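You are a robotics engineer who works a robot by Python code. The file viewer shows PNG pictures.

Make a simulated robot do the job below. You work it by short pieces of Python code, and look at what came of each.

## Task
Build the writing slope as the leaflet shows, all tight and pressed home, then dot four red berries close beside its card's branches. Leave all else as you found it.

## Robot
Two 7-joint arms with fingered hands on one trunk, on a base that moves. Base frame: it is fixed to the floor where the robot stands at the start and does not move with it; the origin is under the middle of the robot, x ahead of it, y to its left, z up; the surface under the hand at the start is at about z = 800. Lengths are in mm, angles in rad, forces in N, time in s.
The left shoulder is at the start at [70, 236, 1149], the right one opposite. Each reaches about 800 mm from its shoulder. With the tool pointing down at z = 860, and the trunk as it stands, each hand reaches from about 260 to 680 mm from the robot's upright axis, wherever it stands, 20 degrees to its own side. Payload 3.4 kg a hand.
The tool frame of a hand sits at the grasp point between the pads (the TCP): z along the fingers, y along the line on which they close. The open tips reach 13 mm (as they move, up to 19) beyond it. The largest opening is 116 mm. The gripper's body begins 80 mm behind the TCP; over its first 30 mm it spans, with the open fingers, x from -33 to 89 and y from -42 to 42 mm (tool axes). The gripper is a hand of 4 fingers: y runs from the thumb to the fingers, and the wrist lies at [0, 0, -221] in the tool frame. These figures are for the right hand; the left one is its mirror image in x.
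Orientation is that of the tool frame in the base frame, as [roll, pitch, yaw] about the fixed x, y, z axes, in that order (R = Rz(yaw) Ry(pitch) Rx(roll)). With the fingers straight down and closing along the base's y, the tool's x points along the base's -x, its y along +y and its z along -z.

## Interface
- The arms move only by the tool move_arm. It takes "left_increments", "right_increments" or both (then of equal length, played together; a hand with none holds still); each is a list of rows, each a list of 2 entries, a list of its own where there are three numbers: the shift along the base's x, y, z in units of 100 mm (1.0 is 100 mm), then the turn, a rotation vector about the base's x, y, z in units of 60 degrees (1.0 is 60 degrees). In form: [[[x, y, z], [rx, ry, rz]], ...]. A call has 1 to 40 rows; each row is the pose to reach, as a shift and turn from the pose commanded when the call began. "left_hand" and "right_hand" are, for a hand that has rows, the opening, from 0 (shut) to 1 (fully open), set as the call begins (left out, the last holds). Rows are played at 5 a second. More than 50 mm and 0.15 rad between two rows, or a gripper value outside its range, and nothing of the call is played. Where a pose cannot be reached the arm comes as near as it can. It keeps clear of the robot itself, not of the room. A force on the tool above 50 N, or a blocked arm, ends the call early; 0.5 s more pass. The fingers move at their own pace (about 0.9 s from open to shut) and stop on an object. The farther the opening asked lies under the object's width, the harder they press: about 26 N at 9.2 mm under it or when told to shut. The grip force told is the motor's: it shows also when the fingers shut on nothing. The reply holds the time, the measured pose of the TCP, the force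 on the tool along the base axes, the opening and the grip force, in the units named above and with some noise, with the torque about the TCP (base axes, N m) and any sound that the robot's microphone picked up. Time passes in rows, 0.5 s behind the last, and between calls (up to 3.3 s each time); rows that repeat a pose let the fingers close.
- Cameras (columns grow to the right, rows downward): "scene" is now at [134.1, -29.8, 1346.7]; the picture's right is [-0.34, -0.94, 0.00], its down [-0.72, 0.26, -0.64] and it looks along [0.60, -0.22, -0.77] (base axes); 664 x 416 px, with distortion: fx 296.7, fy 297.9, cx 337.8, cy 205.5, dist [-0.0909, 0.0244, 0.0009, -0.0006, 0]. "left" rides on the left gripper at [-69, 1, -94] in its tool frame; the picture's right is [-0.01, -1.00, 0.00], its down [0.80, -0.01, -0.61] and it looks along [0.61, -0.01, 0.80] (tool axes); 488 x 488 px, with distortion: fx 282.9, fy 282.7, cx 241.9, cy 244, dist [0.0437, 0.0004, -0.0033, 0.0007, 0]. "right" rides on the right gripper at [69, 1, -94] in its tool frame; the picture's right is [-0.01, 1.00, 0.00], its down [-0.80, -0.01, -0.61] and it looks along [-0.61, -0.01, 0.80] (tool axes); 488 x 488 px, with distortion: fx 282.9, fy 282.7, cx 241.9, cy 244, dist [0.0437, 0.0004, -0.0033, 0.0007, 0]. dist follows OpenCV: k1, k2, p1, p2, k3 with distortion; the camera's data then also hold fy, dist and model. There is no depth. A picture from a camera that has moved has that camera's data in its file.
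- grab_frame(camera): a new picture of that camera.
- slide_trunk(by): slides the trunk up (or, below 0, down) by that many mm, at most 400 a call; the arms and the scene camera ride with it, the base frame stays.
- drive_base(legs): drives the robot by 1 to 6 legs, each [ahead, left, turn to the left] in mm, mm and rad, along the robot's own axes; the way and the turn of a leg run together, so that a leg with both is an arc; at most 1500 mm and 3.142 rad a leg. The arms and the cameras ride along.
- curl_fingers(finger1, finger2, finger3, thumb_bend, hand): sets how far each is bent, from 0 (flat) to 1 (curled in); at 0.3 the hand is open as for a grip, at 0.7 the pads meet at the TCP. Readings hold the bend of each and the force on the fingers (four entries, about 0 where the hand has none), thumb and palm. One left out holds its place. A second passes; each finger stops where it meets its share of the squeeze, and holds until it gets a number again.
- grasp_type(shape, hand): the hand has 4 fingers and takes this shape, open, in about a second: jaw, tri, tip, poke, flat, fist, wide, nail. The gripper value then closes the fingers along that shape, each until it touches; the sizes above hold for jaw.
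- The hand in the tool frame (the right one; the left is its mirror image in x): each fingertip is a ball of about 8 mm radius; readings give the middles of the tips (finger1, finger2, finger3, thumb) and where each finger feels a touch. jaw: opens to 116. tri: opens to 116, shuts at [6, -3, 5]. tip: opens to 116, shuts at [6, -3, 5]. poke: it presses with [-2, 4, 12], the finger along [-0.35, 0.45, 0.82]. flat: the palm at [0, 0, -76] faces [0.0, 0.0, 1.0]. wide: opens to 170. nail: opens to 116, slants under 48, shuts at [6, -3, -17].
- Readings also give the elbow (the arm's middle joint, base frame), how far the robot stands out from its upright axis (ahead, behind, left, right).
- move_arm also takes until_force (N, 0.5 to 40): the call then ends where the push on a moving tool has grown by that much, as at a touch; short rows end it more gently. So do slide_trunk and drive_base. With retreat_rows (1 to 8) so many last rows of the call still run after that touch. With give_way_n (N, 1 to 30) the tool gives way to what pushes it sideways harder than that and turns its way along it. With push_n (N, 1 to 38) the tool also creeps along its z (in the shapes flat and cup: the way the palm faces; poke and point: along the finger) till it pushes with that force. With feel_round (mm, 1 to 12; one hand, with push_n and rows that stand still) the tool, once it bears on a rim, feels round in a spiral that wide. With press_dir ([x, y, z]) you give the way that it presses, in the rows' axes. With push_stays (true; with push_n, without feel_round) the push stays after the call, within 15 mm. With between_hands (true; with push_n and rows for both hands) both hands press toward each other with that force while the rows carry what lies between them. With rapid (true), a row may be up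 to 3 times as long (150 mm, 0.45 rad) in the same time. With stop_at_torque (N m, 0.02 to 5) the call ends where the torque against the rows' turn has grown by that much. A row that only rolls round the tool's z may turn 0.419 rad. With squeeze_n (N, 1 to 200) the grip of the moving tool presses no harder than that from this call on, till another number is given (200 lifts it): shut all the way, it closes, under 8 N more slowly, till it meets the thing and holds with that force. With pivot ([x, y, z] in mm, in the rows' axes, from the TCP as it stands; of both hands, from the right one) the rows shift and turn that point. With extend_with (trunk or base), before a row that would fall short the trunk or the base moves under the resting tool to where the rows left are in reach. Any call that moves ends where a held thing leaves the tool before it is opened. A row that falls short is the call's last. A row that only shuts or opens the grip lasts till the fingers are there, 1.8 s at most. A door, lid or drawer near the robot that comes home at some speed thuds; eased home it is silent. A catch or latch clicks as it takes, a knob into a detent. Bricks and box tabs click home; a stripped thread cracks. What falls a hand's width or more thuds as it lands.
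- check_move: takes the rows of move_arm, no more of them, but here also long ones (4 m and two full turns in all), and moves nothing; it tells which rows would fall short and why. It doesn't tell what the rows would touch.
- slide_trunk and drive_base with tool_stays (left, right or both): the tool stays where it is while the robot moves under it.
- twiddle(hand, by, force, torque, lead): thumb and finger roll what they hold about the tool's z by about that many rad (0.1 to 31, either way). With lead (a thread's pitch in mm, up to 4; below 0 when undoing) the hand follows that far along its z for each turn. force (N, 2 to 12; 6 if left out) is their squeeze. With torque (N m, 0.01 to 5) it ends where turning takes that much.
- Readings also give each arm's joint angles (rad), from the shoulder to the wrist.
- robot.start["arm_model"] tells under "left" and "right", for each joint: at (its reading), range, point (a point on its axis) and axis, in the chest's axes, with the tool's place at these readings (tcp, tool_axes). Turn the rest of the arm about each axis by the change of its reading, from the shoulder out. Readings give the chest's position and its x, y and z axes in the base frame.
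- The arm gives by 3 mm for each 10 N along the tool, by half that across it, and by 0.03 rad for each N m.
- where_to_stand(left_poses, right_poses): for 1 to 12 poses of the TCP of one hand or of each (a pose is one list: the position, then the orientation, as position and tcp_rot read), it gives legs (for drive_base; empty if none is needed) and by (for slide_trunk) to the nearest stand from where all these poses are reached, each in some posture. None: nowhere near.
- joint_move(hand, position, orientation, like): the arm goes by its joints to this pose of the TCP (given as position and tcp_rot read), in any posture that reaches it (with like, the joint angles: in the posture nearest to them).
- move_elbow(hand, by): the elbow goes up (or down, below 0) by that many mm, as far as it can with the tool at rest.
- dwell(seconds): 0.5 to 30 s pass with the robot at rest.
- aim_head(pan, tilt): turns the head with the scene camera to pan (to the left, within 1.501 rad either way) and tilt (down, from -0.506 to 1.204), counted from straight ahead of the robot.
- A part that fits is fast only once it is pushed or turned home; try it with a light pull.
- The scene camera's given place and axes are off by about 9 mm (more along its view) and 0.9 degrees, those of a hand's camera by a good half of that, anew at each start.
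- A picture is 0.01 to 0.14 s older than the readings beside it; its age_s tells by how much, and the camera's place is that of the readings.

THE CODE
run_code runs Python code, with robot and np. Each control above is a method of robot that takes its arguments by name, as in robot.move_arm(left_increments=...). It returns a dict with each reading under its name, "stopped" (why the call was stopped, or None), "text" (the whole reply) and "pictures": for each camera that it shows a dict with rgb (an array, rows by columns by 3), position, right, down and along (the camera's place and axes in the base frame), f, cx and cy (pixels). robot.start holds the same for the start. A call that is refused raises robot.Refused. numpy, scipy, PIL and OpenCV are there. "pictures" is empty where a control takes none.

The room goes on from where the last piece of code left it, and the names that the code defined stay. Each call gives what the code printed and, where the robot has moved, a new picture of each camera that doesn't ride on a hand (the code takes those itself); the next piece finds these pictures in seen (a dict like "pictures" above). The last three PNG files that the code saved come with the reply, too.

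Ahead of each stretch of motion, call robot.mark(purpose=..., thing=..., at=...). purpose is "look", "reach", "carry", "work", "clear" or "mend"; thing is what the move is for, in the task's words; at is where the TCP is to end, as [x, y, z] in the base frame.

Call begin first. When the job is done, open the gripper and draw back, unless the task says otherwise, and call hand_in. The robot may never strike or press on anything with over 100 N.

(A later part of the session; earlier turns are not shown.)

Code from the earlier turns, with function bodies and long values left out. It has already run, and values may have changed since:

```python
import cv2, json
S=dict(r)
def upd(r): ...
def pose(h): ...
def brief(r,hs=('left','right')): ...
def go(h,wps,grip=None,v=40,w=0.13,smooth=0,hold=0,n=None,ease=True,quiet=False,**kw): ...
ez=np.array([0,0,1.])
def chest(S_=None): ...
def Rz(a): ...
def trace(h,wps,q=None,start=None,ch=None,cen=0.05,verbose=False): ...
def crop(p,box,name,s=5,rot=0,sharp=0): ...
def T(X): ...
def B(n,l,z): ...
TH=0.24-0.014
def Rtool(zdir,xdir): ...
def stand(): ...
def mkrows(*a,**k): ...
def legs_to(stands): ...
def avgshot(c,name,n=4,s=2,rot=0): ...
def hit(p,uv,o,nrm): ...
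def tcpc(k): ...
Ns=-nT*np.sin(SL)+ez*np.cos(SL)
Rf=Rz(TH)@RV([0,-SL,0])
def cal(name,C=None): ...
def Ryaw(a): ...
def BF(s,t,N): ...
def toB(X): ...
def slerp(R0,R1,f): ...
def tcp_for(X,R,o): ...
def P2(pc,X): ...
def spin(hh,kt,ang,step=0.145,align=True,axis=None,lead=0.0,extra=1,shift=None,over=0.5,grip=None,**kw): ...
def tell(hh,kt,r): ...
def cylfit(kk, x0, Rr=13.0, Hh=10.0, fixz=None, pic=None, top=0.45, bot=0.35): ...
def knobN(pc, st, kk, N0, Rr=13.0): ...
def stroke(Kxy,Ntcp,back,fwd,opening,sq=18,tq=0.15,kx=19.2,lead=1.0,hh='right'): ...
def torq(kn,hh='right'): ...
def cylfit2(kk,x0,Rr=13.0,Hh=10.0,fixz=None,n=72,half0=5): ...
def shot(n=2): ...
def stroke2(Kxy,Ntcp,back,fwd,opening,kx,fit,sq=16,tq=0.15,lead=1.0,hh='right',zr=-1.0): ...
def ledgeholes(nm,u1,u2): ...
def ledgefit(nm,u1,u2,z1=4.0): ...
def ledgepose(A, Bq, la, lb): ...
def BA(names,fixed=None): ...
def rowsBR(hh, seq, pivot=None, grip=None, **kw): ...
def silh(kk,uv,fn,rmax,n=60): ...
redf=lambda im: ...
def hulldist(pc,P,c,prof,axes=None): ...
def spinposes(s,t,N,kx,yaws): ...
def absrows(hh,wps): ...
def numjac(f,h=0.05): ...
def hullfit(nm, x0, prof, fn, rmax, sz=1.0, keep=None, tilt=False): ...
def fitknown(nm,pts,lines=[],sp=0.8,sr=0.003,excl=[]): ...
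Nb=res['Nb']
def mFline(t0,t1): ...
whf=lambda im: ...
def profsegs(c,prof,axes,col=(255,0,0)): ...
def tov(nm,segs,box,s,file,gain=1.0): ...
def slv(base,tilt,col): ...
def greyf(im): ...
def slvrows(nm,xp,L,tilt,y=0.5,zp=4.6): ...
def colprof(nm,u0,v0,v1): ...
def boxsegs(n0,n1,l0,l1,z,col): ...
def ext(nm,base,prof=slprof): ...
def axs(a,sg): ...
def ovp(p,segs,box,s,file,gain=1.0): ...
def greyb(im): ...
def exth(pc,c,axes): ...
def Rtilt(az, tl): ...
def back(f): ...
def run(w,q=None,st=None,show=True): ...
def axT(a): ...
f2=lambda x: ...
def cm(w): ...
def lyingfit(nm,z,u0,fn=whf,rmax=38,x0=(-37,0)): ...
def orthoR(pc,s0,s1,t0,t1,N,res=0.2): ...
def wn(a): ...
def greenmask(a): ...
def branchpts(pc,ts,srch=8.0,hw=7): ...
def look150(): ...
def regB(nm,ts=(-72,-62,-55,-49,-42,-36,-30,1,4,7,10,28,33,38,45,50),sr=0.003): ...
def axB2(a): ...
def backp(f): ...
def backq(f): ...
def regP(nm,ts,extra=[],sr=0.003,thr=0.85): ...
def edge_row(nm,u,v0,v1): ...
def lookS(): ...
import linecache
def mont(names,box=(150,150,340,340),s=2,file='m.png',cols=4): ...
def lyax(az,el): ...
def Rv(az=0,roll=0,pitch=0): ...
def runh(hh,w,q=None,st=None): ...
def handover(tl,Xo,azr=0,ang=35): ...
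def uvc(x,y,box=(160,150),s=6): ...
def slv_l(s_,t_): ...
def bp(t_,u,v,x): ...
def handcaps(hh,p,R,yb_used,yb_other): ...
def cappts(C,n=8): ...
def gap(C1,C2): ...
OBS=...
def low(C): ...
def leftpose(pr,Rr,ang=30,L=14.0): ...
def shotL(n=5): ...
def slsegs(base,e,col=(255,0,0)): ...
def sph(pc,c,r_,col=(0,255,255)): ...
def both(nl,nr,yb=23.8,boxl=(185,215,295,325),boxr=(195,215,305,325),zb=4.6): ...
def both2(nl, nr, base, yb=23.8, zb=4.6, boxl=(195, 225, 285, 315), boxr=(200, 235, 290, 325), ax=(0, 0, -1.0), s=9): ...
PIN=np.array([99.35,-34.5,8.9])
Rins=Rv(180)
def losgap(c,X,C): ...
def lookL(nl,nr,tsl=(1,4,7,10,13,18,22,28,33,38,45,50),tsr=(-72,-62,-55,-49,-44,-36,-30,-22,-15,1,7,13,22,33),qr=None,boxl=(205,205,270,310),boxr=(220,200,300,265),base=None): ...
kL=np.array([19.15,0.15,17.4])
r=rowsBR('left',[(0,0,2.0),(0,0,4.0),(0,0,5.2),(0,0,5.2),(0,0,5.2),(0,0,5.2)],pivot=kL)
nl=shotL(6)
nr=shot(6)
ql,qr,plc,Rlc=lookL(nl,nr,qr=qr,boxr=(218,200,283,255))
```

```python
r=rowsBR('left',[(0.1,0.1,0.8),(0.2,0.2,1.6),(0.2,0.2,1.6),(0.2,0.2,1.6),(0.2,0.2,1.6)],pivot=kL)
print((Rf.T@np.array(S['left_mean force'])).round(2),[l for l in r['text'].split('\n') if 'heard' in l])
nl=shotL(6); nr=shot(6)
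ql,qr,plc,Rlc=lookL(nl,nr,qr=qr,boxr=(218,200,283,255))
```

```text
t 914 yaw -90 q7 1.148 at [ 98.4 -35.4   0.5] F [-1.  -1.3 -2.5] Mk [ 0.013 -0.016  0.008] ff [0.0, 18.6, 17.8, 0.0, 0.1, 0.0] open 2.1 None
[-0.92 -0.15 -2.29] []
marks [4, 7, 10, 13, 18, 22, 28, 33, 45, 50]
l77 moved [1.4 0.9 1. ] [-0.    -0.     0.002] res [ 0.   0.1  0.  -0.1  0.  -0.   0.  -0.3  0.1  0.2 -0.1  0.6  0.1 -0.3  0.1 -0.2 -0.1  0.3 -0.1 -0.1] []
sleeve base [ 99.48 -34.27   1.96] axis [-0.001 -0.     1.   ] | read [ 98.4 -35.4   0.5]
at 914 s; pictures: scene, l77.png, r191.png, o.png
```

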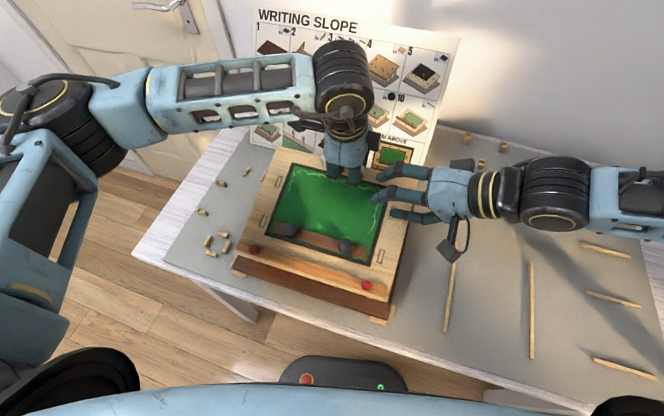

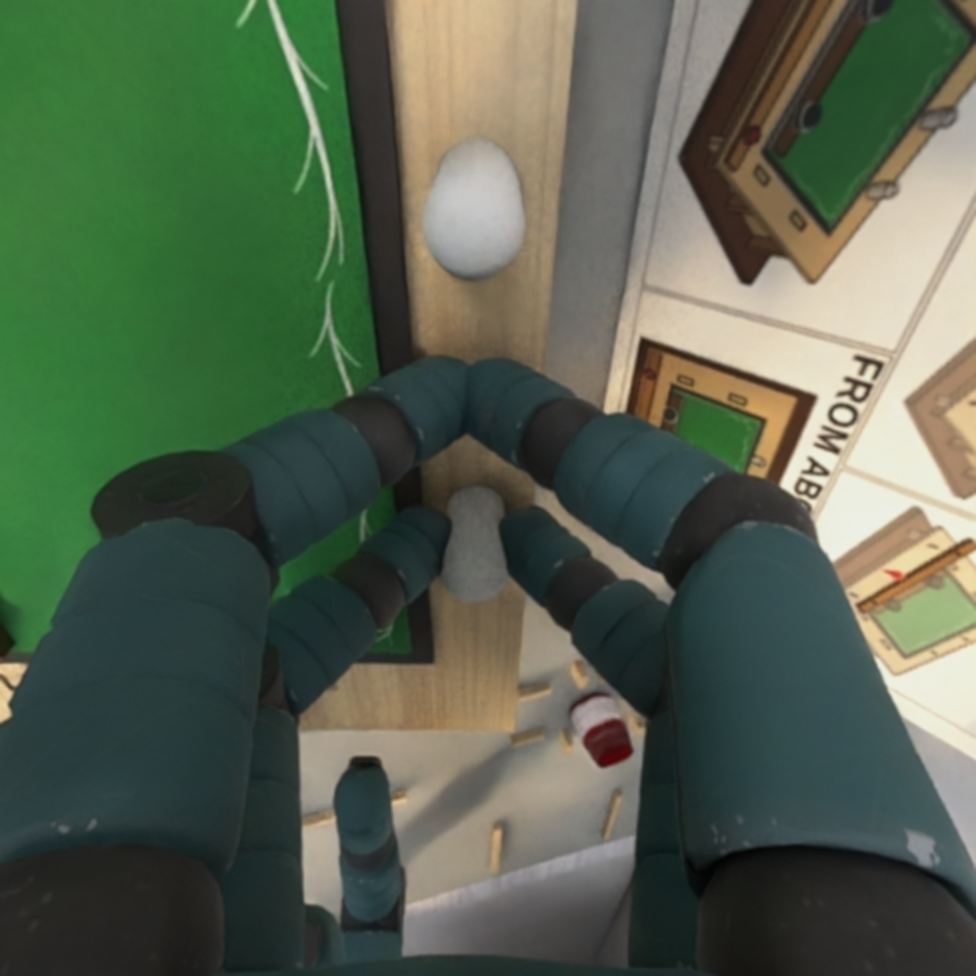

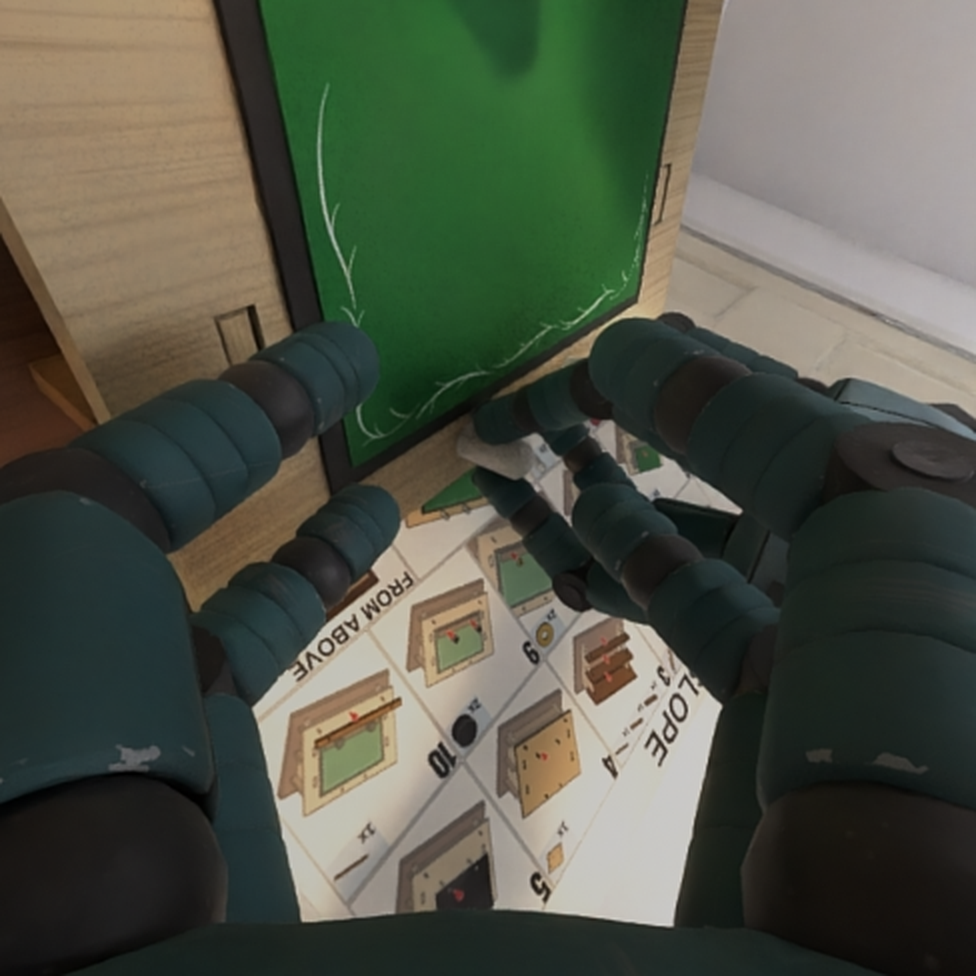

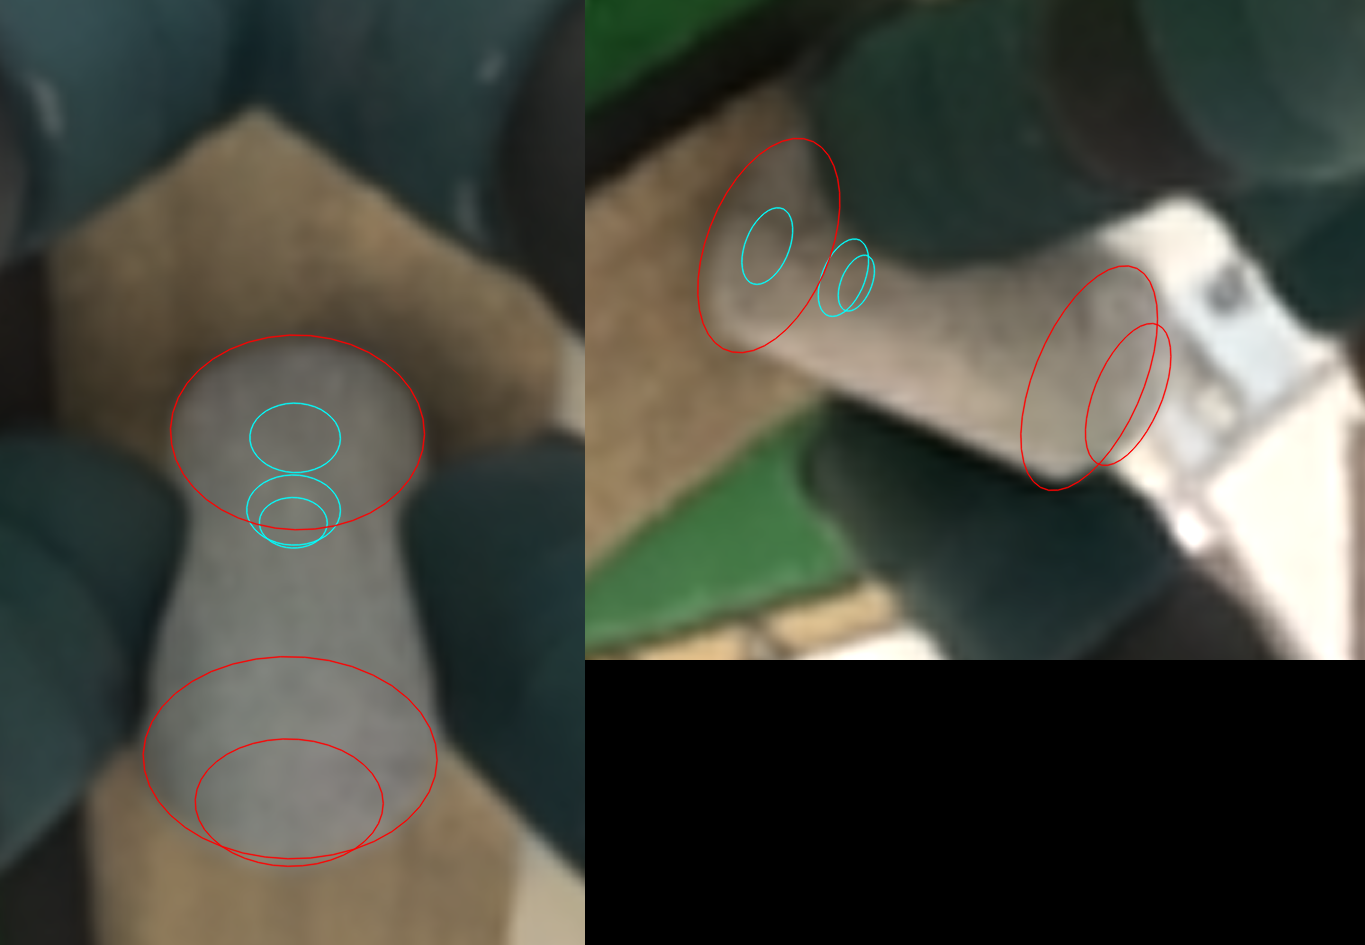

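```python
def shiftp(a,b,box):
    x0,y0,x1,y1=box
    g=lambda n_:cv2.GaussianBlur(cal(n_)['rgb'].mean(2).astype('float32'),(0,0),0.8)
    A,Bq=g(a),g(b); M=np.eye(2,3,dtype='float32'); M[0,2]=x0; M[1,2]=y0
    try: _,M=cv2.findTransformECC(A[y0:y1,x0:x1],Bq,M,cv2.MOTION_TRANSLATION,(3,100,1e-6),None,1)
    except Exception as e: return None
    return (round(float(M[0,2]-x0),2),round(float(M[1,2]-y0),2))
for n_ in ('r187','r188','r189','r190','r191'):
    print(n_,'mat corner',shiftp('r186',n_,(160,205,200,240)),'left mat corner',shiftp('r186',n_,(305,110,345,155)),'side branch',shiftp('r186',n_,(148,35,185,150)),'leaflet',shiftp('r186',n_,(150,330,290,420)),'side panel',shiftp('r186',n_,(2,160,32,205)))
mont(['r186','r188','r189','r190','r191'],box=(95,140,140,190),s=7,cols=5,file='m1.png')
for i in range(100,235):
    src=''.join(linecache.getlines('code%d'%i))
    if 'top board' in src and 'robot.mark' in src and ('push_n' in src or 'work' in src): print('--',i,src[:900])
```

```text
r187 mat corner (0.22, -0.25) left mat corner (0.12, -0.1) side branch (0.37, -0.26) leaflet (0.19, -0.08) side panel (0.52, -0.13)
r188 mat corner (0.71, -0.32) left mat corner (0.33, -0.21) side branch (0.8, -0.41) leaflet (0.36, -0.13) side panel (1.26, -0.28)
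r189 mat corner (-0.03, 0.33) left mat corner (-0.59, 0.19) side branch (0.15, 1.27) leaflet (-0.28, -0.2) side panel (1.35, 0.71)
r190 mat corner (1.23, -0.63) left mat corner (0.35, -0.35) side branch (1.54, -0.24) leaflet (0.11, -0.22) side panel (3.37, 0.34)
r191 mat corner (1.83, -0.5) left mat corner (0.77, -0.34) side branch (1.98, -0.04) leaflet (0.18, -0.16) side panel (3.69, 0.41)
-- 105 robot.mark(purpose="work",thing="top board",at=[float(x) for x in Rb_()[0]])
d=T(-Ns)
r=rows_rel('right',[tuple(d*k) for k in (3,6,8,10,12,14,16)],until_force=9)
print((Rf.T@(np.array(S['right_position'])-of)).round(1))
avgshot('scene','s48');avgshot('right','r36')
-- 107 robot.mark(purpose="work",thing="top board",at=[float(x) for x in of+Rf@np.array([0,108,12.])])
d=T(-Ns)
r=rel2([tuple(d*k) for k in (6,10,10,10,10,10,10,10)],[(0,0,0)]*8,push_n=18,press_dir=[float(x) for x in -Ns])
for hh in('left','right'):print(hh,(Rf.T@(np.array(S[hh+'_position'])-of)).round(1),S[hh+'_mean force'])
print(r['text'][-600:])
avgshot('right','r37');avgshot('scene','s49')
at 914 s; pictures: m1.png
```

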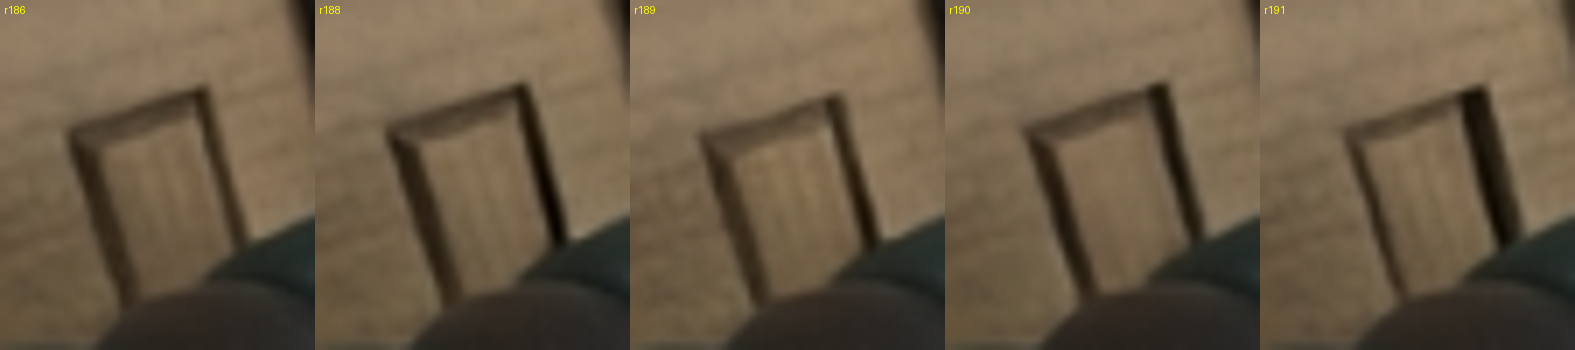

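```python
print(stand())
print(np.array(S['chest position']),T(np.array(S['chest position'])).round(1),S['stands out'])
```

```text
(array([ 46.5, 155.1,   0. ]), 0.455)
[  53.6  155.6 1157.5] [  87.1  139.6 1157.5] [518.0, 263.0, 381.0, 542.0]
at 914 s; pictures: none, as the robot has not moved
```

```python
def ride(st_new):
    o,a=stand(); o2=B(st_new[0],st_new[1],0); Q=Rz(TH+st_new[2]-a)
    return (lambda p,R:(o2+Q@(p-o),Q@R)),(lambda p,R:(o+Q.T@(p-o2),Q.T@R))
def chestat(st_new):
    fw,_=ride(st_new); return fw(*chest())
def runc(hh,w,q,st,ch):
    for wp in w:
        q,worst,el=trace(hh,[wp],q=q,start=st,ch=ch); st=wp
        print('  ',np.round(q,2),np.round(worst,2),T(el).round(),'wrist',T(wp[0]-wp[1][:,2]*221).round())
    return q,st
print(T(stand()[0]).round(),stand()[1]-TH)
ST=(170,120,0.2); fw,bw=ride(ST)
post=(B(735,-232,915),Ryaw(90)); pre=bw(*post); print(T(pre[0]).round())
p0,R0=pose('right')
wr=[(p0+Ns*20-Rf[:,1]*40,slerp(R0,pre[1],0.15)),(B(590,-40,975),slerp(R0,pre[1],0.65)),pre]
q_,_=run(wr)
kb=np.array([-105.,0,-12])
def tipw(X,R): return (tcp_for(X,R,kb),R)
W=[(B(787,-235,803),Ryaw(90)),(B(760,-220,930),Rtilt(90,15)),tipw(B(663,-56,890),Rtilt(95,70)),tipw(B(663,-56,832),Rtilt(95,70)),tipw(B(663,-56,900),Rtilt(95,70)),tipw(B(560,130,965),Rtilt(115,70)),tipw(BF(65,40,5),Rtilt(130,70)),tipw(BF(65,-60,5),Rtilt(130,70))]
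runc('right',W,q_,post,chestat(ST));
Rlo=Rtool(Rf@np.array([0.12,-0.57,-0.81]),Rf@np.array([0.17,-0.8,0.58])); postL=(BF(45,165,50),Rlo); preL=bw(*postL); print('left pre',toB(preL[0]).round())
pl,Rl=pose('left')
wl=[(pl+Ns*30,Rl),(pl+Ns*62+Rf[:,1]*35-Rf[:,0]*25,slerp(Rl,preL[1],0.2)),preL]
runh('left',wl)
print(low(handcaps('left',*postL,66,66)),low(handcaps('left',*preL,66,66)),gap(handcaps('left',*preL,66,66),OBS),max(T(a[:3])[0]+a[3] for a in cappts(handcaps('left',*postL,66,66))))
```

```text
[ 80. 141.   0.] 0.22900000000000004
[ 655. -195.  915.]
   [ 1.64  1.33 -1.77  2.51  1.24 -0.68  0.13] [13.52  0.  ] [ 354. -306. 1158.] wrist [ 425.  -10. 1129.]
   [ 1.49  1.43 -1.41  2.12  1.57 -1.29  0.35] [7.47 0.  ] [ 330. -320. 1157.] wrist [ 536.  -97. 1182.]
   [ 1.4   1.27 -1.42  1.48  1.52 -1.55  0.4 ] [0.01 0.43] [ 368. -296. 1143.] wrist [ 655. -195. 1136.]
   [ 1.21  0.98 -1.43  1.01  1.48 -1.33  0.23] [0.01 0.49] [ 494. -273. 1099.] wrist [ 787. -235. 1024.]
   [ 1.32  1.2  -1.27  1.24  1.72 -1.55  0.22] [0.01 0.45] [ 458. -315. 1135.] wrist [ 760. -277. 1143.]
   [ 0.7   1.36 -0.88  1.74  2.63 -1.11  0.01] [0.02 0.23] [ 404. -344. 1109.] wrist [ 677. -216. 1060.]
   [ 0.49  1.25 -0.75  1.65  2.54 -1.11 -0.07] [0.02 0.27] [ 405. -334. 1074.] wrist [ 677. -216. 1002.]
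   [ 0.43  1.29 -0.53  1.75  2.51 -1.16  0.13] [0.02 0.34] [ 399. -341. 1086.] wrist [ 677. -216. 1070.]
   [ 0.66  0.75 -0.57  2.05  2.03 -1.25  0.7 ] [0.01 0.42] [ 469. -241. 1005.] wrist [ 628.  -15. 1135.]
   [ 0.85  0.13 -0.95  1.56  1.81 -1.23  0.56] [0.01 0.49] [505. -69. 990.] wrist [ 617.  200. 1080.]
   [ 0.72  0.44 -0.84  1.86  1.91 -1.3   0.57] [0.   0.59] [ 489. -157.  977.] wrist [ 617.  100. 1080.]
left pre [-51. 195.  76.]
   [ 1.58  0.45 -1.54  1.84 -1.79  1.5   1.16] [0.01 0.51] [ 330.  534. 1162.] wrist [ 477.  267. 1173.]
   [ 1.63  0.71 -1.51  2.05 -1.68  1.41  1.15] [0.01 0.46] [ 283.  589. 1172.] wrist [ 441.  329. 1195.]
   [ 1.27  1.78 -1.45  2.24 -1.02  0.94  0.14] [0.01 0.2 ] [  10.  645. 1170.] wrist [ 307.  602. 1114.]
Traceback (most recent call last):
  File "code401", line 25, in <module>
    print(low(handcaps('left',*postL,66,66)),low(handcaps('left',*preL,66,66)),gap(handcaps('left',*preL,66,66),OBS),max(T(a[:3])[0]+a[3] for a in cappts(handcaps('left',*postL,66,66))))
                                             ~~~^^^^^^^^^^^^^^^^^^^^^^^^^^^^^^
  File "code382", line 20, in low
    A=cappts(C); Q=np.array([toB(a[:3]) for a in A]); ins=(abs(Q[:,0])<114+A[:,3])&(abs(Q[:,1])<140+A[:,3]); return round((Q[ins,2]-A[ins,3]).min()-4.9,1)
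                                                                                                                          ~~~~~~~~~~~~~~~~~~~~~~~^^
ValueError: zero-size array to reduction operation minimum which has no identity
at 914 s; pictures: none, as the robot has not moved
```

```python
pl,Rl=pose('left')
robot.mark(purpose='clear',thing='white sleeve',at=[float(v) for v in preL[0]])
r=rowsBR('left',[(0,0,-1.5),(0,0,-2.6),(0,0,-2.6)],pivot=kL)
r=rowsBR('left',[(0,0,0),(0,0,0.5),(0,0,1.0),(0,0,4),(0,0,12),(0,0,26),(-2,3,42)],pivot=kL,grip=0.2)
nr=shot(5); crop(cal(nr),(205,170,325,260),'c.png',s=8)
pl,Rl=pose('left'); p0,R0=pose('right')
wl=[(pl+Ns*22+Rf[:,1]*45-Rf[:,0]*30,slerp(Rl,preL[1],0.2)),preL]
wr=[(p0+Ns*12-Rf[:,1]*35+Rf[:,0]*50,slerp(R0,pre[1],0.15)),(B(610,-30,965),slerp(R0,pre[1],0.65)),pre]
run(wr)
def go2(wl,wr,gl=None,gr=None,v=40,w=0.14,check=False,**kw):
    n=max(len(mkrows(*pose('left'),wl,v,w,1)),len(mkrows(*pose('right'),wr,v,w,1)))
    a={'left_increments':mkrows(*pose('left'),wl,v,w,1,n),'right_increments':mkrows(*pose('right'),wr,v,w,1,n)}
    print(len(a['left_increments']),len(a['right_increments']))
    if check: return robot.check_move(**a)
    if gl is not None: a['left_hand']=gl
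    if gr is not None: a['right_hand']=gr
    r=upd(robot.move_arm(**a,**kw)); brief(r,('left','right')); return r
r=go2(wl,wr,check=True); print(r['text'][:200])
if 'every row' in r['text']:
    r=go2(wl,wr,gl=1.0)
```

```text
t 915 yaw -90 q7 1.145 at [ 98.7 -35.6  -0.1] F [-3.6  0.1  0. ] Mk [ 0.013 -0.098  0.034] ff [0.0, 19.8, 17.4, 0.0, 0.0, 0.0] open 2.1 None
t 918 yaw -90 q7 1.161 at [ 97.5 -32.1  40.4] F [0.6 0.3 0.1] Mk [ 0.016  0.026 -0.038] ff [0.0, 0.0, 0.0, 0.0, 0.0, 0.0] open 21.9 None
   [ 1.67  1.24 -1.77  2.34  1.42 -0.66 -0.04] [0.02 0.12] [ 373. -291. 1164.] wrist [ 475.   -5. 1134.]
   [ 1.49  1.36 -1.44  2.04  1.54 -1.27  0.34] [0.01 0.17] [ 348. -309. 1155.] wrist [ 556.  -87. 1172.]
   [ 1.41  1.27 -1.43  1.47  1.52 -1.55  0.4 ] [0.01 0.46] [ 367. -295. 1144.] wrist [ 655. -195. 1136.]
15 15
every row is in reach
left fingertips at the last pose, as now bent (base frame): [[246.0, 554.0, 928.0], [255.0, 525.0, 951.0], [289.0, 543.0, 961.0], [281.0, 572.0, 938.0]]
right fingertips at the l
15 15
left p [265.4, 552.8, 948.3] rot [-2.822, -0.652, -1.296] F [-0.4, 0.6, 0.4] M [-0.03, -0.04, -0.02] open 115.4 grip 0.1 
   ff [0.0, 0.1, 0.1, 0.0, 0.0, 0.1] q [1.194, 1.798, -1.384, 2.25, -1.002, 0.925, 0.129] elb [-134.8, 630.2, 1176.2]
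right p [682.5, -40.5, 914.8] rot [-3.137, -0.006, 1.824] F [-1.1, -0.1, -0.7] M [0.03, -0.02, 0.03] open 38.2 grip 0.0 
   ff [0.0, 0.0, 0.0, 0.0, 0.0, 0.1] q [1.951, 1.236, -2.121, 1.485, 1.717, -1.395, 0.403] elb [426.8, -200.0, 1189.3]
  > left joints allow a turn about the tool's z of: [3.142, -2.967]
  > right joints allow a turn about the tool's z of: [2.618, -3.316]
at 921 s; pictures: scene, r192.png, c.png
```

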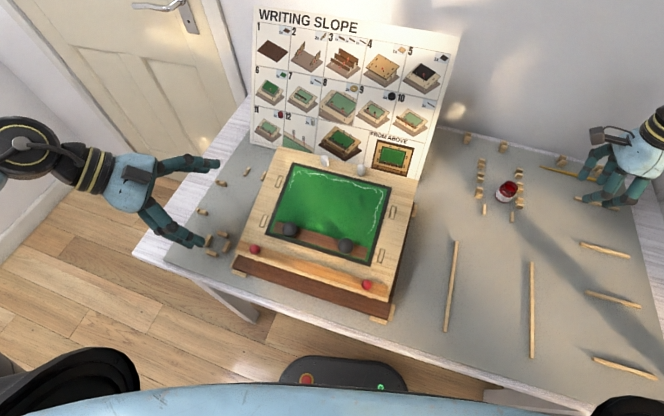

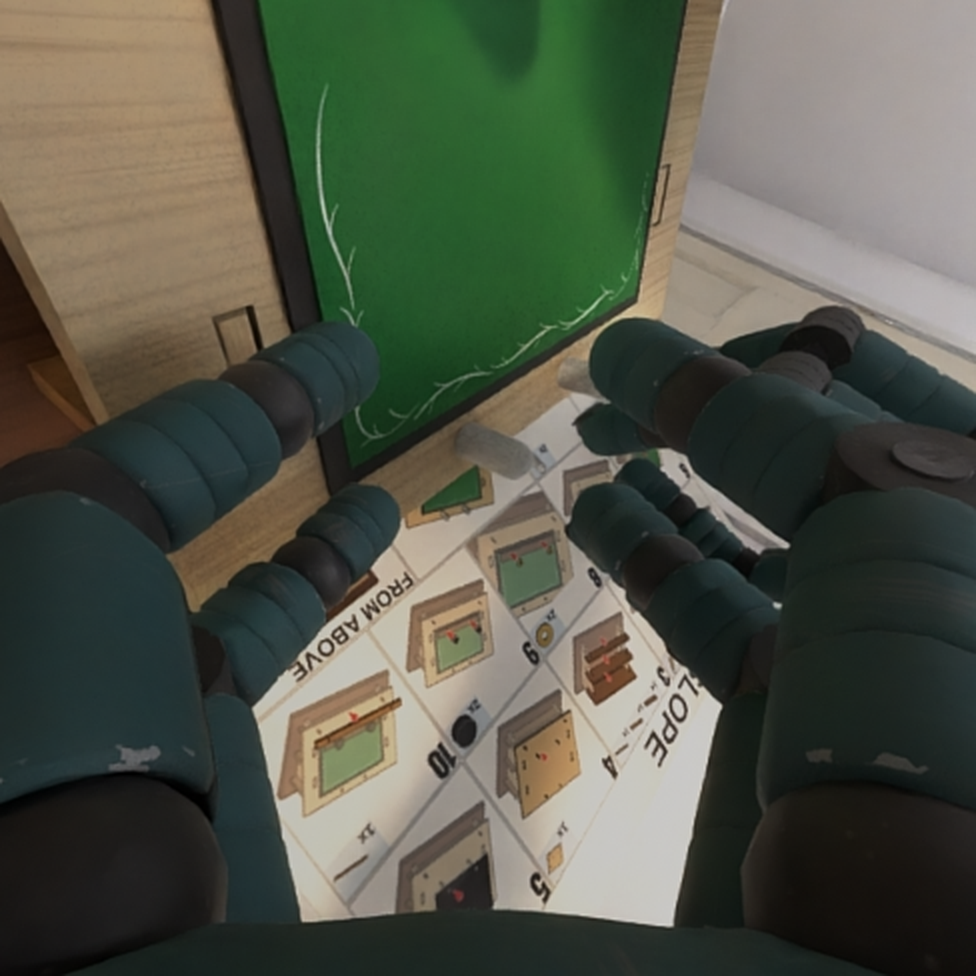

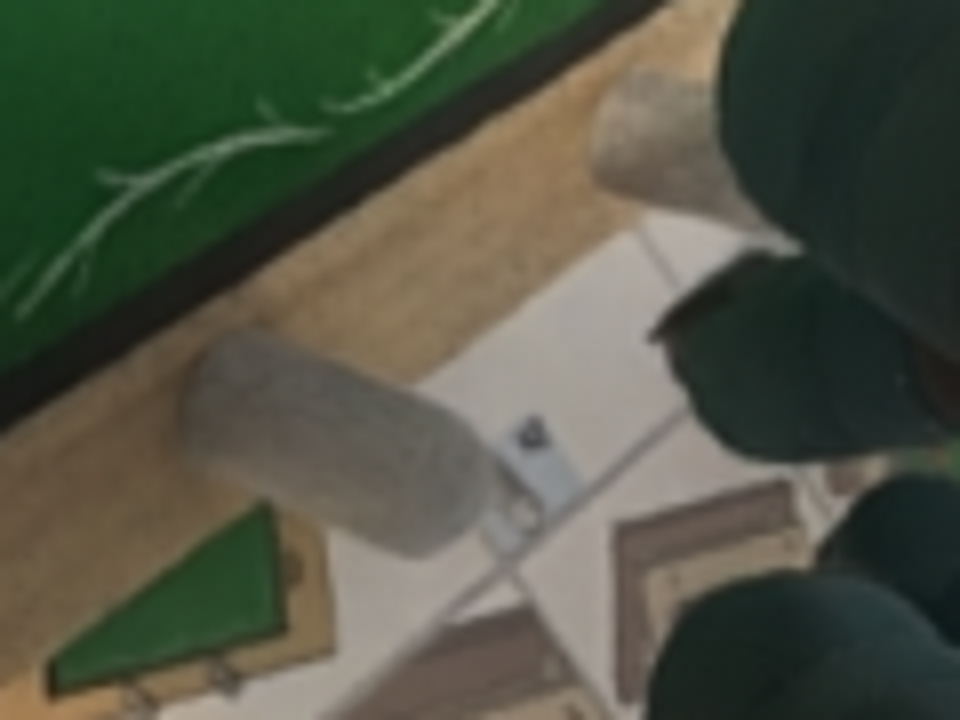

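```python
robot.mark(purpose='reach',thing='brush',at=[float(v) for v in B(787,-235,803)])
r=upd(robot.drive_base(legs=legs_to([ST+(0,)]))); print(r['stopped'],T(stand()[0]).round(1),round(stand()[1]-TH,3))
r=upd(robot.aim_head(pan=-0.15,tilt=0.98))
r=upd(robot.grasp_type(shape='nail',hand='right')); brief(r,('right','left'))
avgshot('scene','s74',n=6); nr=shot(5); nl=shotL(5)
```

```text
None [176.4 118.    0. ] 0.198
right p [767.8, -60.9, 915.5] rot [-3.14, 0.0, 1.794] F [0.5, 0.0, -0.3] M [0.04, -0.03, -0.03] open 115.8 grip 0.0 
   ff [0.0, 0.0, 0.0, 0.0, 0.0, 0.0] q [1.953, 1.239, -2.121, 1.494, 1.709, -1.395, 0.41] elb [504.4, -213.0, 1187.4]
left p [370.0, 545.8, 948.2] rot [-2.824, -0.651, -1.324] F [0.3, -0.6, -0.2] M [-0.01, -0.01, 0.03] open 115.4 grip 0.0 
   ff [0.0, 0.0, 0.0, 0.0, 0.0, 0.1] q [1.194, 1.798, -1.382, 2.25, -1.002, 0.927, 0.131] elb [-27.2, 637.2, 1174.8]
at 925 s; pictures: scene, s74.png, r193.png, l78.png
```

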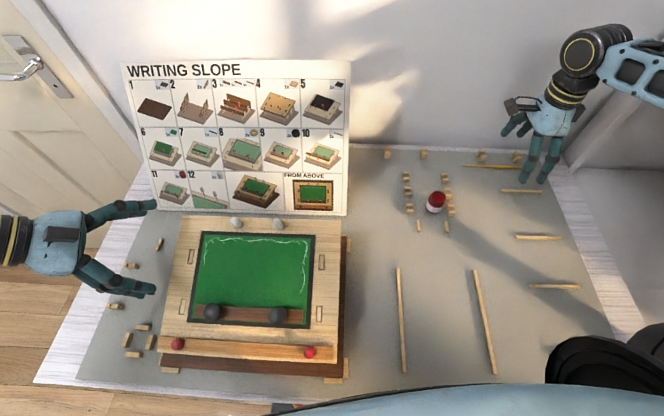

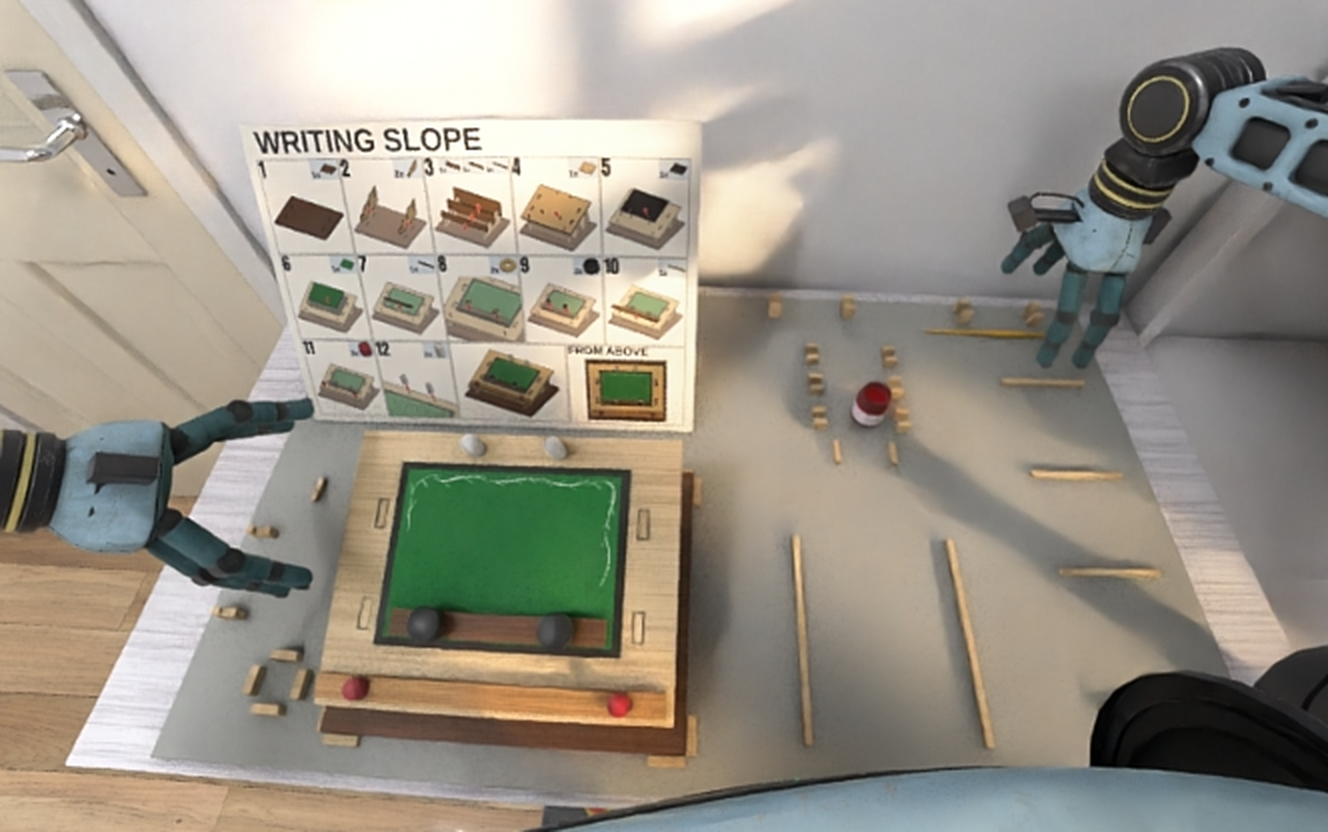

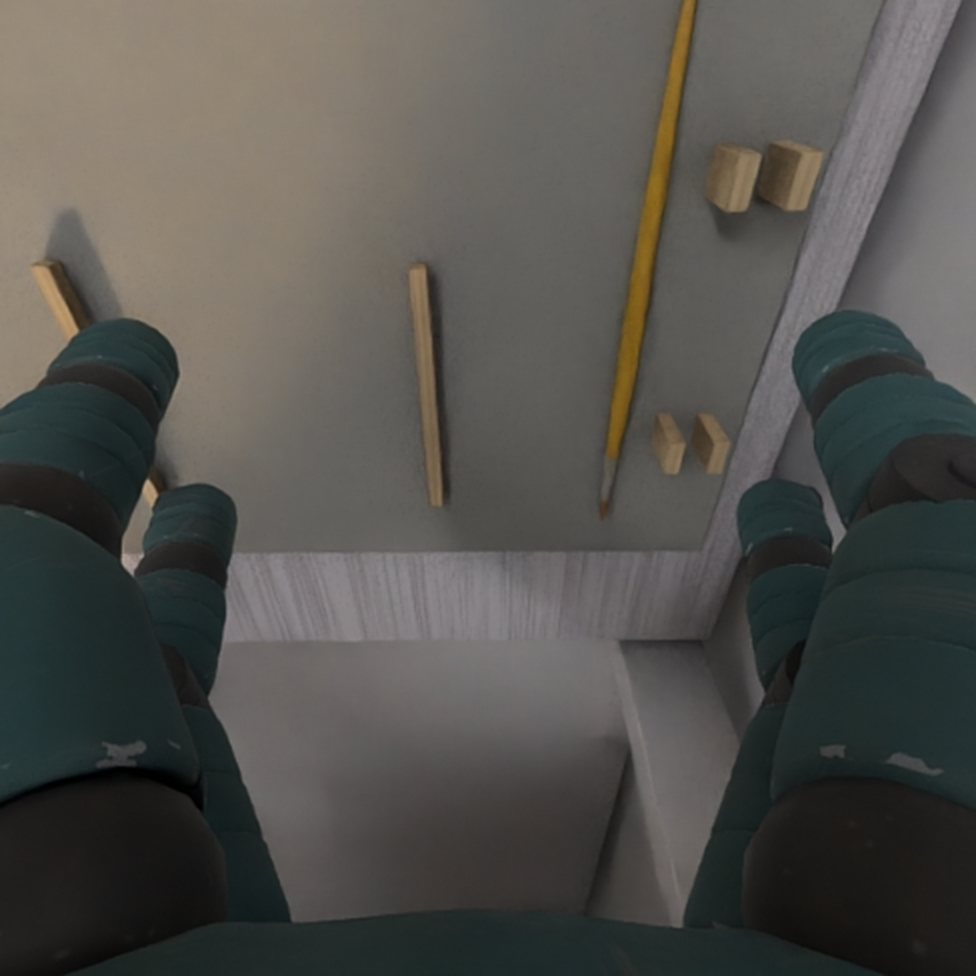

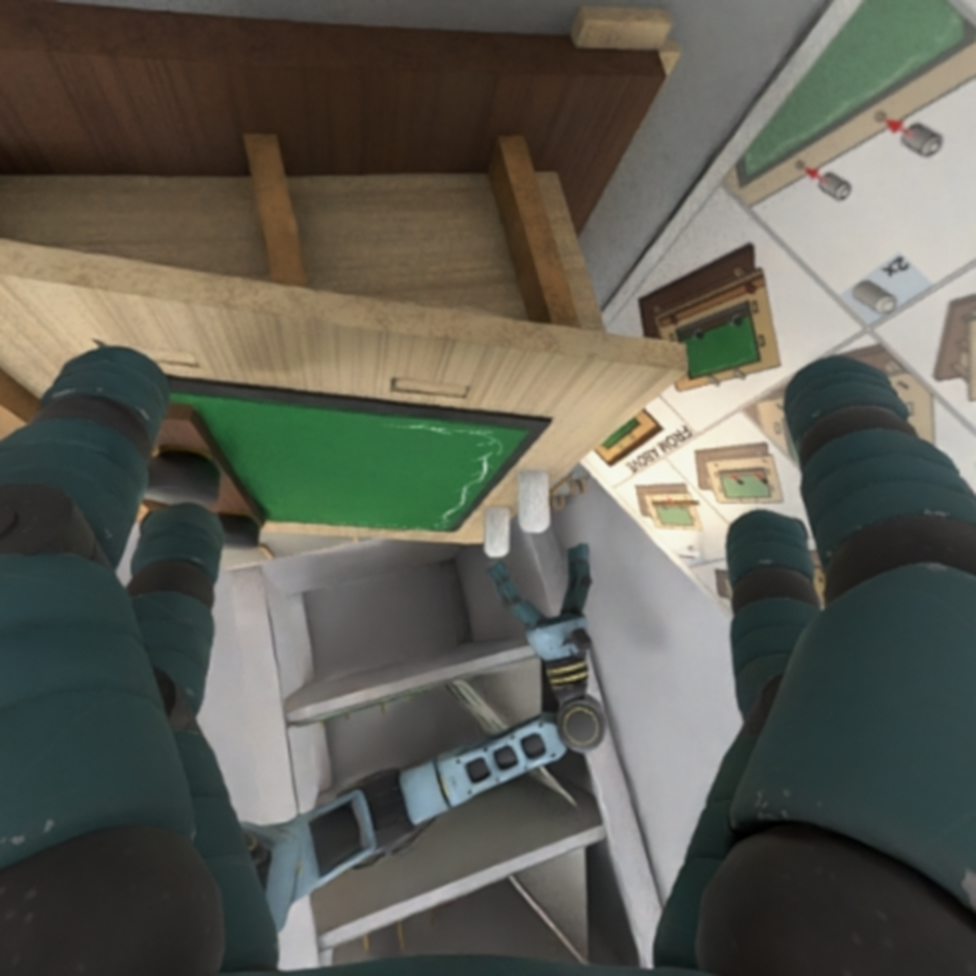

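```python
pc=cal('r193'); im=pc['rgb']
yel=(im[...,0]-im[...,2])/(im.sum(2)+1)
rowsb=[]
for v in range(2,228,8):
    u0=int(344-(v/228)*39); seg=yel[v-1:v+2,u0-12:u0+13].mean(0); bg=np.median(np.r_[seg[:3],seg[-3:]]); w=np.clip((seg-bg)/(seg.max()-bg),0,1); w[w<0.2]=0
    uc=u0-12+(w*np.arange(25)).sum()/w.sum(); wd=w.sum()
    X=hit(pc,(uc,v),B(0,0,812.5),ez); dep=(X-pc['position'])@pc['along']
    rowsb.append((T(X)[0],T(X)[1],wd*dep/282.9)); 
rowsb=np.array(rowsb); print(rowsb.round(1).tolist())
print('tip',T(hit(pc,(302,259.5),B(0,0,811.5),ez)).round(1),'ferrule start',T(hit(pc,(305.5,229),B(0,0,812),ez)).round(1),'bristle start',T(hit(pc,(302.7,250),B(0,0,811.5),ez)).round(1))
for nm_,uv,z in (('blk1 foot far',(354.5,72.5),809),('blk1 foot near',(353,97),809),('blk1 top a',(369,75),824),('blk1 top b',(363.5,106),824),('blk1 top c',(381,76.5),824),('blk2 foot',(328,207),809),('blk2 foot',(326.5,222),809),('blk2 top',(332,236.5),824)):
    print(nm_,T(hit(pc,uv,B(0,0,z),ez)).round(1))
crop(pc,(285,170,375,270),'c.png',s=9); crop(pc,(310,40,420,130),'c2.png',s=9)
ps=cal('s74'); print('handle end',T(hit(ps,(461.5,165.3),B(0,0,811),ez)).round(1),'pot top',T(hit(ps,(437,196.5),B(0,0,850),ez)).round(1))
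crop(ps,(415,180,460,222),'c3.png',s=18,sharp=0.5)
```

```text
[[786.0, -161.3, 3.8], [785.9, -164.3, 4.1], [785.8, -167.3, 4.4], [785.8, -170.5, 4.5], [785.7, -173.8, 4.6], [785.7, -177.2, 4.6], [785.7, -180.7, 5.0], [785.7, -184.3, 5.0], [785.7, -188.0, 5.3], [785.9, -191.8, 5.6], [785.8, -195.8, 5.4], [785.6, -199.9, 6.1], [785.7, -204.1, 6.4], [785.5, -208.5, 6.0], [785.4, -213.1, 6.0], [785.3, -217.8, 6.2], [785.4, -222.7, 6.8], [785.3, -227.7, 7.1], [785.5, -233.0, 7.2], [785.5, -238.4, 7.4], [785.4, -244.0, 7.3], [785.4, -249.9, 7.4], [785.4, -256.0, 7.4], [785.4, -262.3, 7.4], [785.3, -268.9, 7.4], [785.2, -275.8, 7.4], [785.3, -283.0, 6.8], [785.0, -290.4, 5.8], [785.1, -298.2, 5.2]]
tip [ 786.4 -335.5  811.5] ferrule start [ 785.2 -301.5  812. ] bristle start [ 785.7 -324.4  811.5]
blk1 foot far [ 800.1 -191.9  809. ]
blk1 foot near [ 802.3 -204.7  809. ]
blk1 top a [ 803.2 -191.4  824. ]
blk1 top b [ 804.3 -206.6  824. ]
blk1 top c [ 809.9 -192.3  824. ]
blk2 foot [ 801.1 -282.6  809. ]
blk2 foot [ 802.4 -296.8  809. ]
blk2 top [ 803.9 -300.8  824. ]
handle end [ 786.6 -145.4  811. ] pot top [663.2 -55.  850. ]
at 925 s; pictures: c.png, c2.png, c3.png
```

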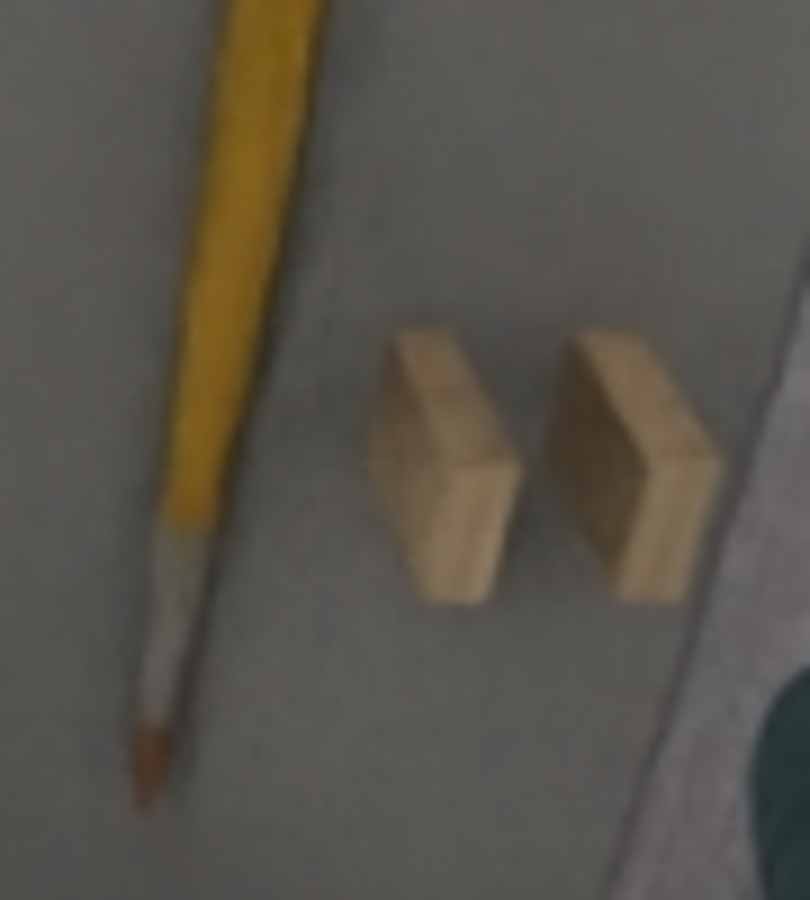

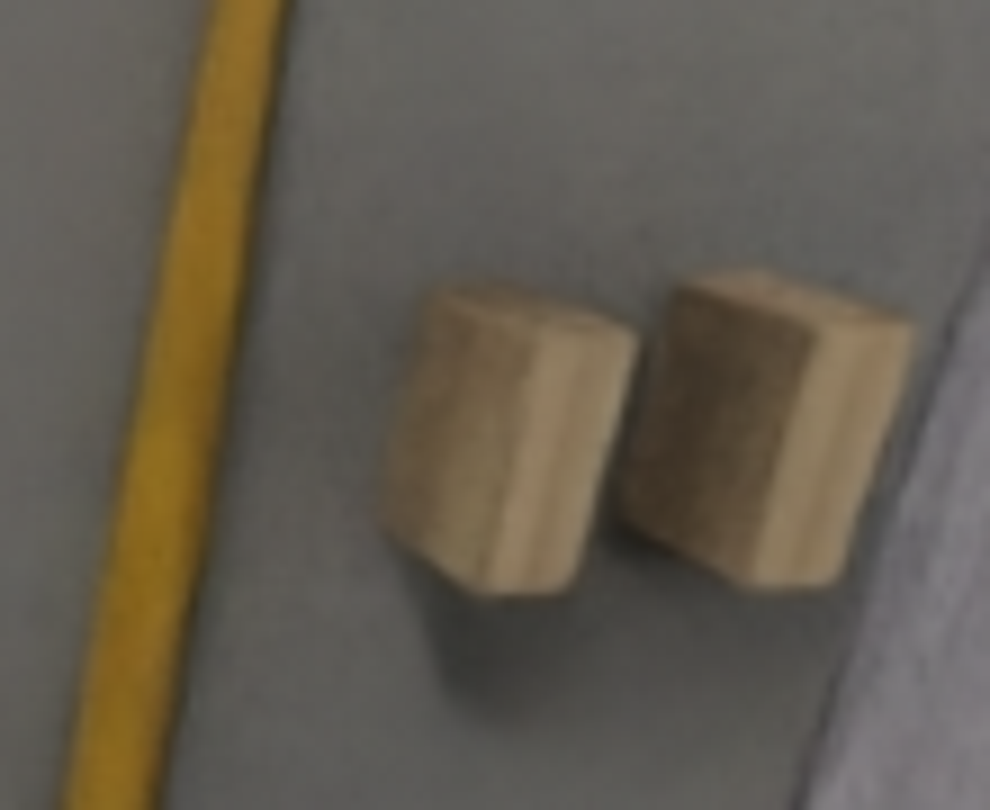

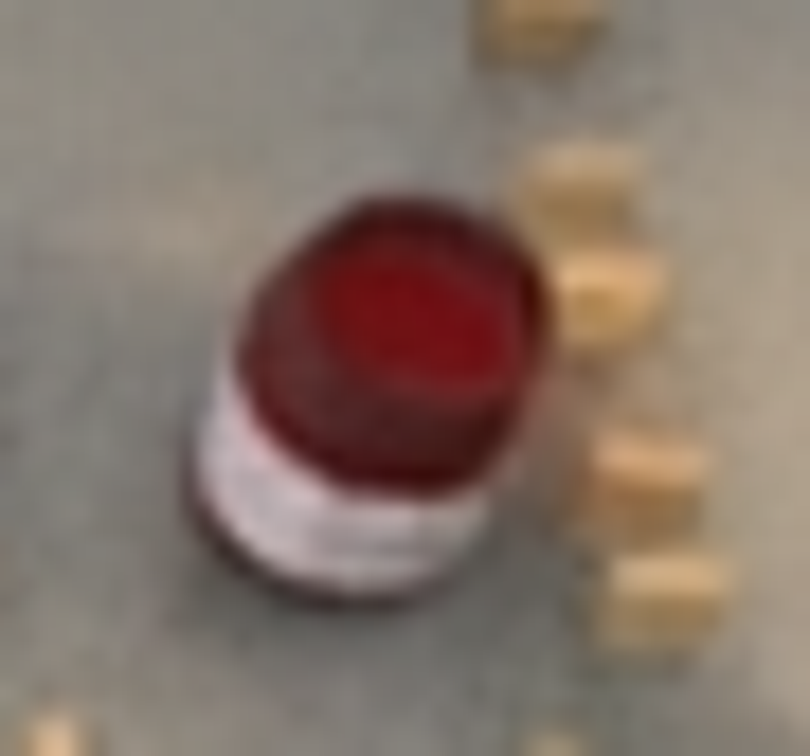

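```python
Rb=Ryaw(90); pgb=B(785.5,-246,800.5)
p0,R0=pose('right')
r=go('right',[(B(778,-244,860),Rb),(pgb+ez*20,Rb)],grip=0.16,v=25,w=0.1,smooth=1,hold=2)
nr=shot(5); pc=cal(nr); print(S['right_fingertips'])
def brushaxis(nm,vs,zc=812.7,u0=244,hw=14):
    pc=cal(nm); im=pc['rgb']; yel=(im[...,0]-im[...,2])/(im.sum(2)+1); out=[]
    pt,Rt=tcpc(nm)
    for v in vs:
        seg=yel[v-1:v+2,u0-hw:u0+hw+1].mean(0); bg=max(np.median(np.r_[seg[:2],seg[-2:]]),0); w=np.clip((seg-bg)/(seg.max()-bg),0,1); w[w<0.25]=0
        uc=u0-hw+(w*np.arange(2*hw+1)).sum()/w.sum(); X=hit(pc,(uc,v),B(0,0,zc),ez); out.append(np.r_[v,uc,w.sum(),Rt.T@(X-pt)])
    return np.array(out)
print(brushaxis(nr,(10,50,90,130,160,245,320)).round(1))
```

```text
right p [819.5, -63.0, 818.4] rot [-3.14, 0.0, 1.794] F [-0.1, -0.2, 0.0] M [-0.02, 0.02, -0.03] open 17.8 grip 0.1 
   ff [0.0, 0.1, 0.0, 0.0, 0.1, 0.1] q [1.613, 0.988, -2.079, 1.052, 1.84, -1.175, 0.206] elb [548.1, -155.4, 1152.4]
  > left_mean force: [-0.12, 0.02, -0.04]
  > right_mean force: [0.26, -0.11, -0.39]
  > right joints allow a turn about the tool's z of: [2.793, -3.142]
[[18.7, 16.6, -17.1], [-19.2, 16.9, -17.1], [-18.9, -16.8, -17.2], [19.6, -17.7, -16.7]]
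[[ 10.  246.8  16.8  65.6   1.7   5.1]
 [ 50.  246.4  17.1  57.3   1.6   5.1]
 [ 90.  246.3  17.1  47.7   1.6   5.1]
 [130.  246.1  17.5  36.2   1.6   5.2]
 [160.  245.5  16.9  26.2   1.4   5.2]
 [245.  244.4  16.1 -11.6   0.9   5.3]
 [320.  243.3   8.1 -63.6   0.2   5.4]]
at 927 s; pictures: scene, r194.png
```

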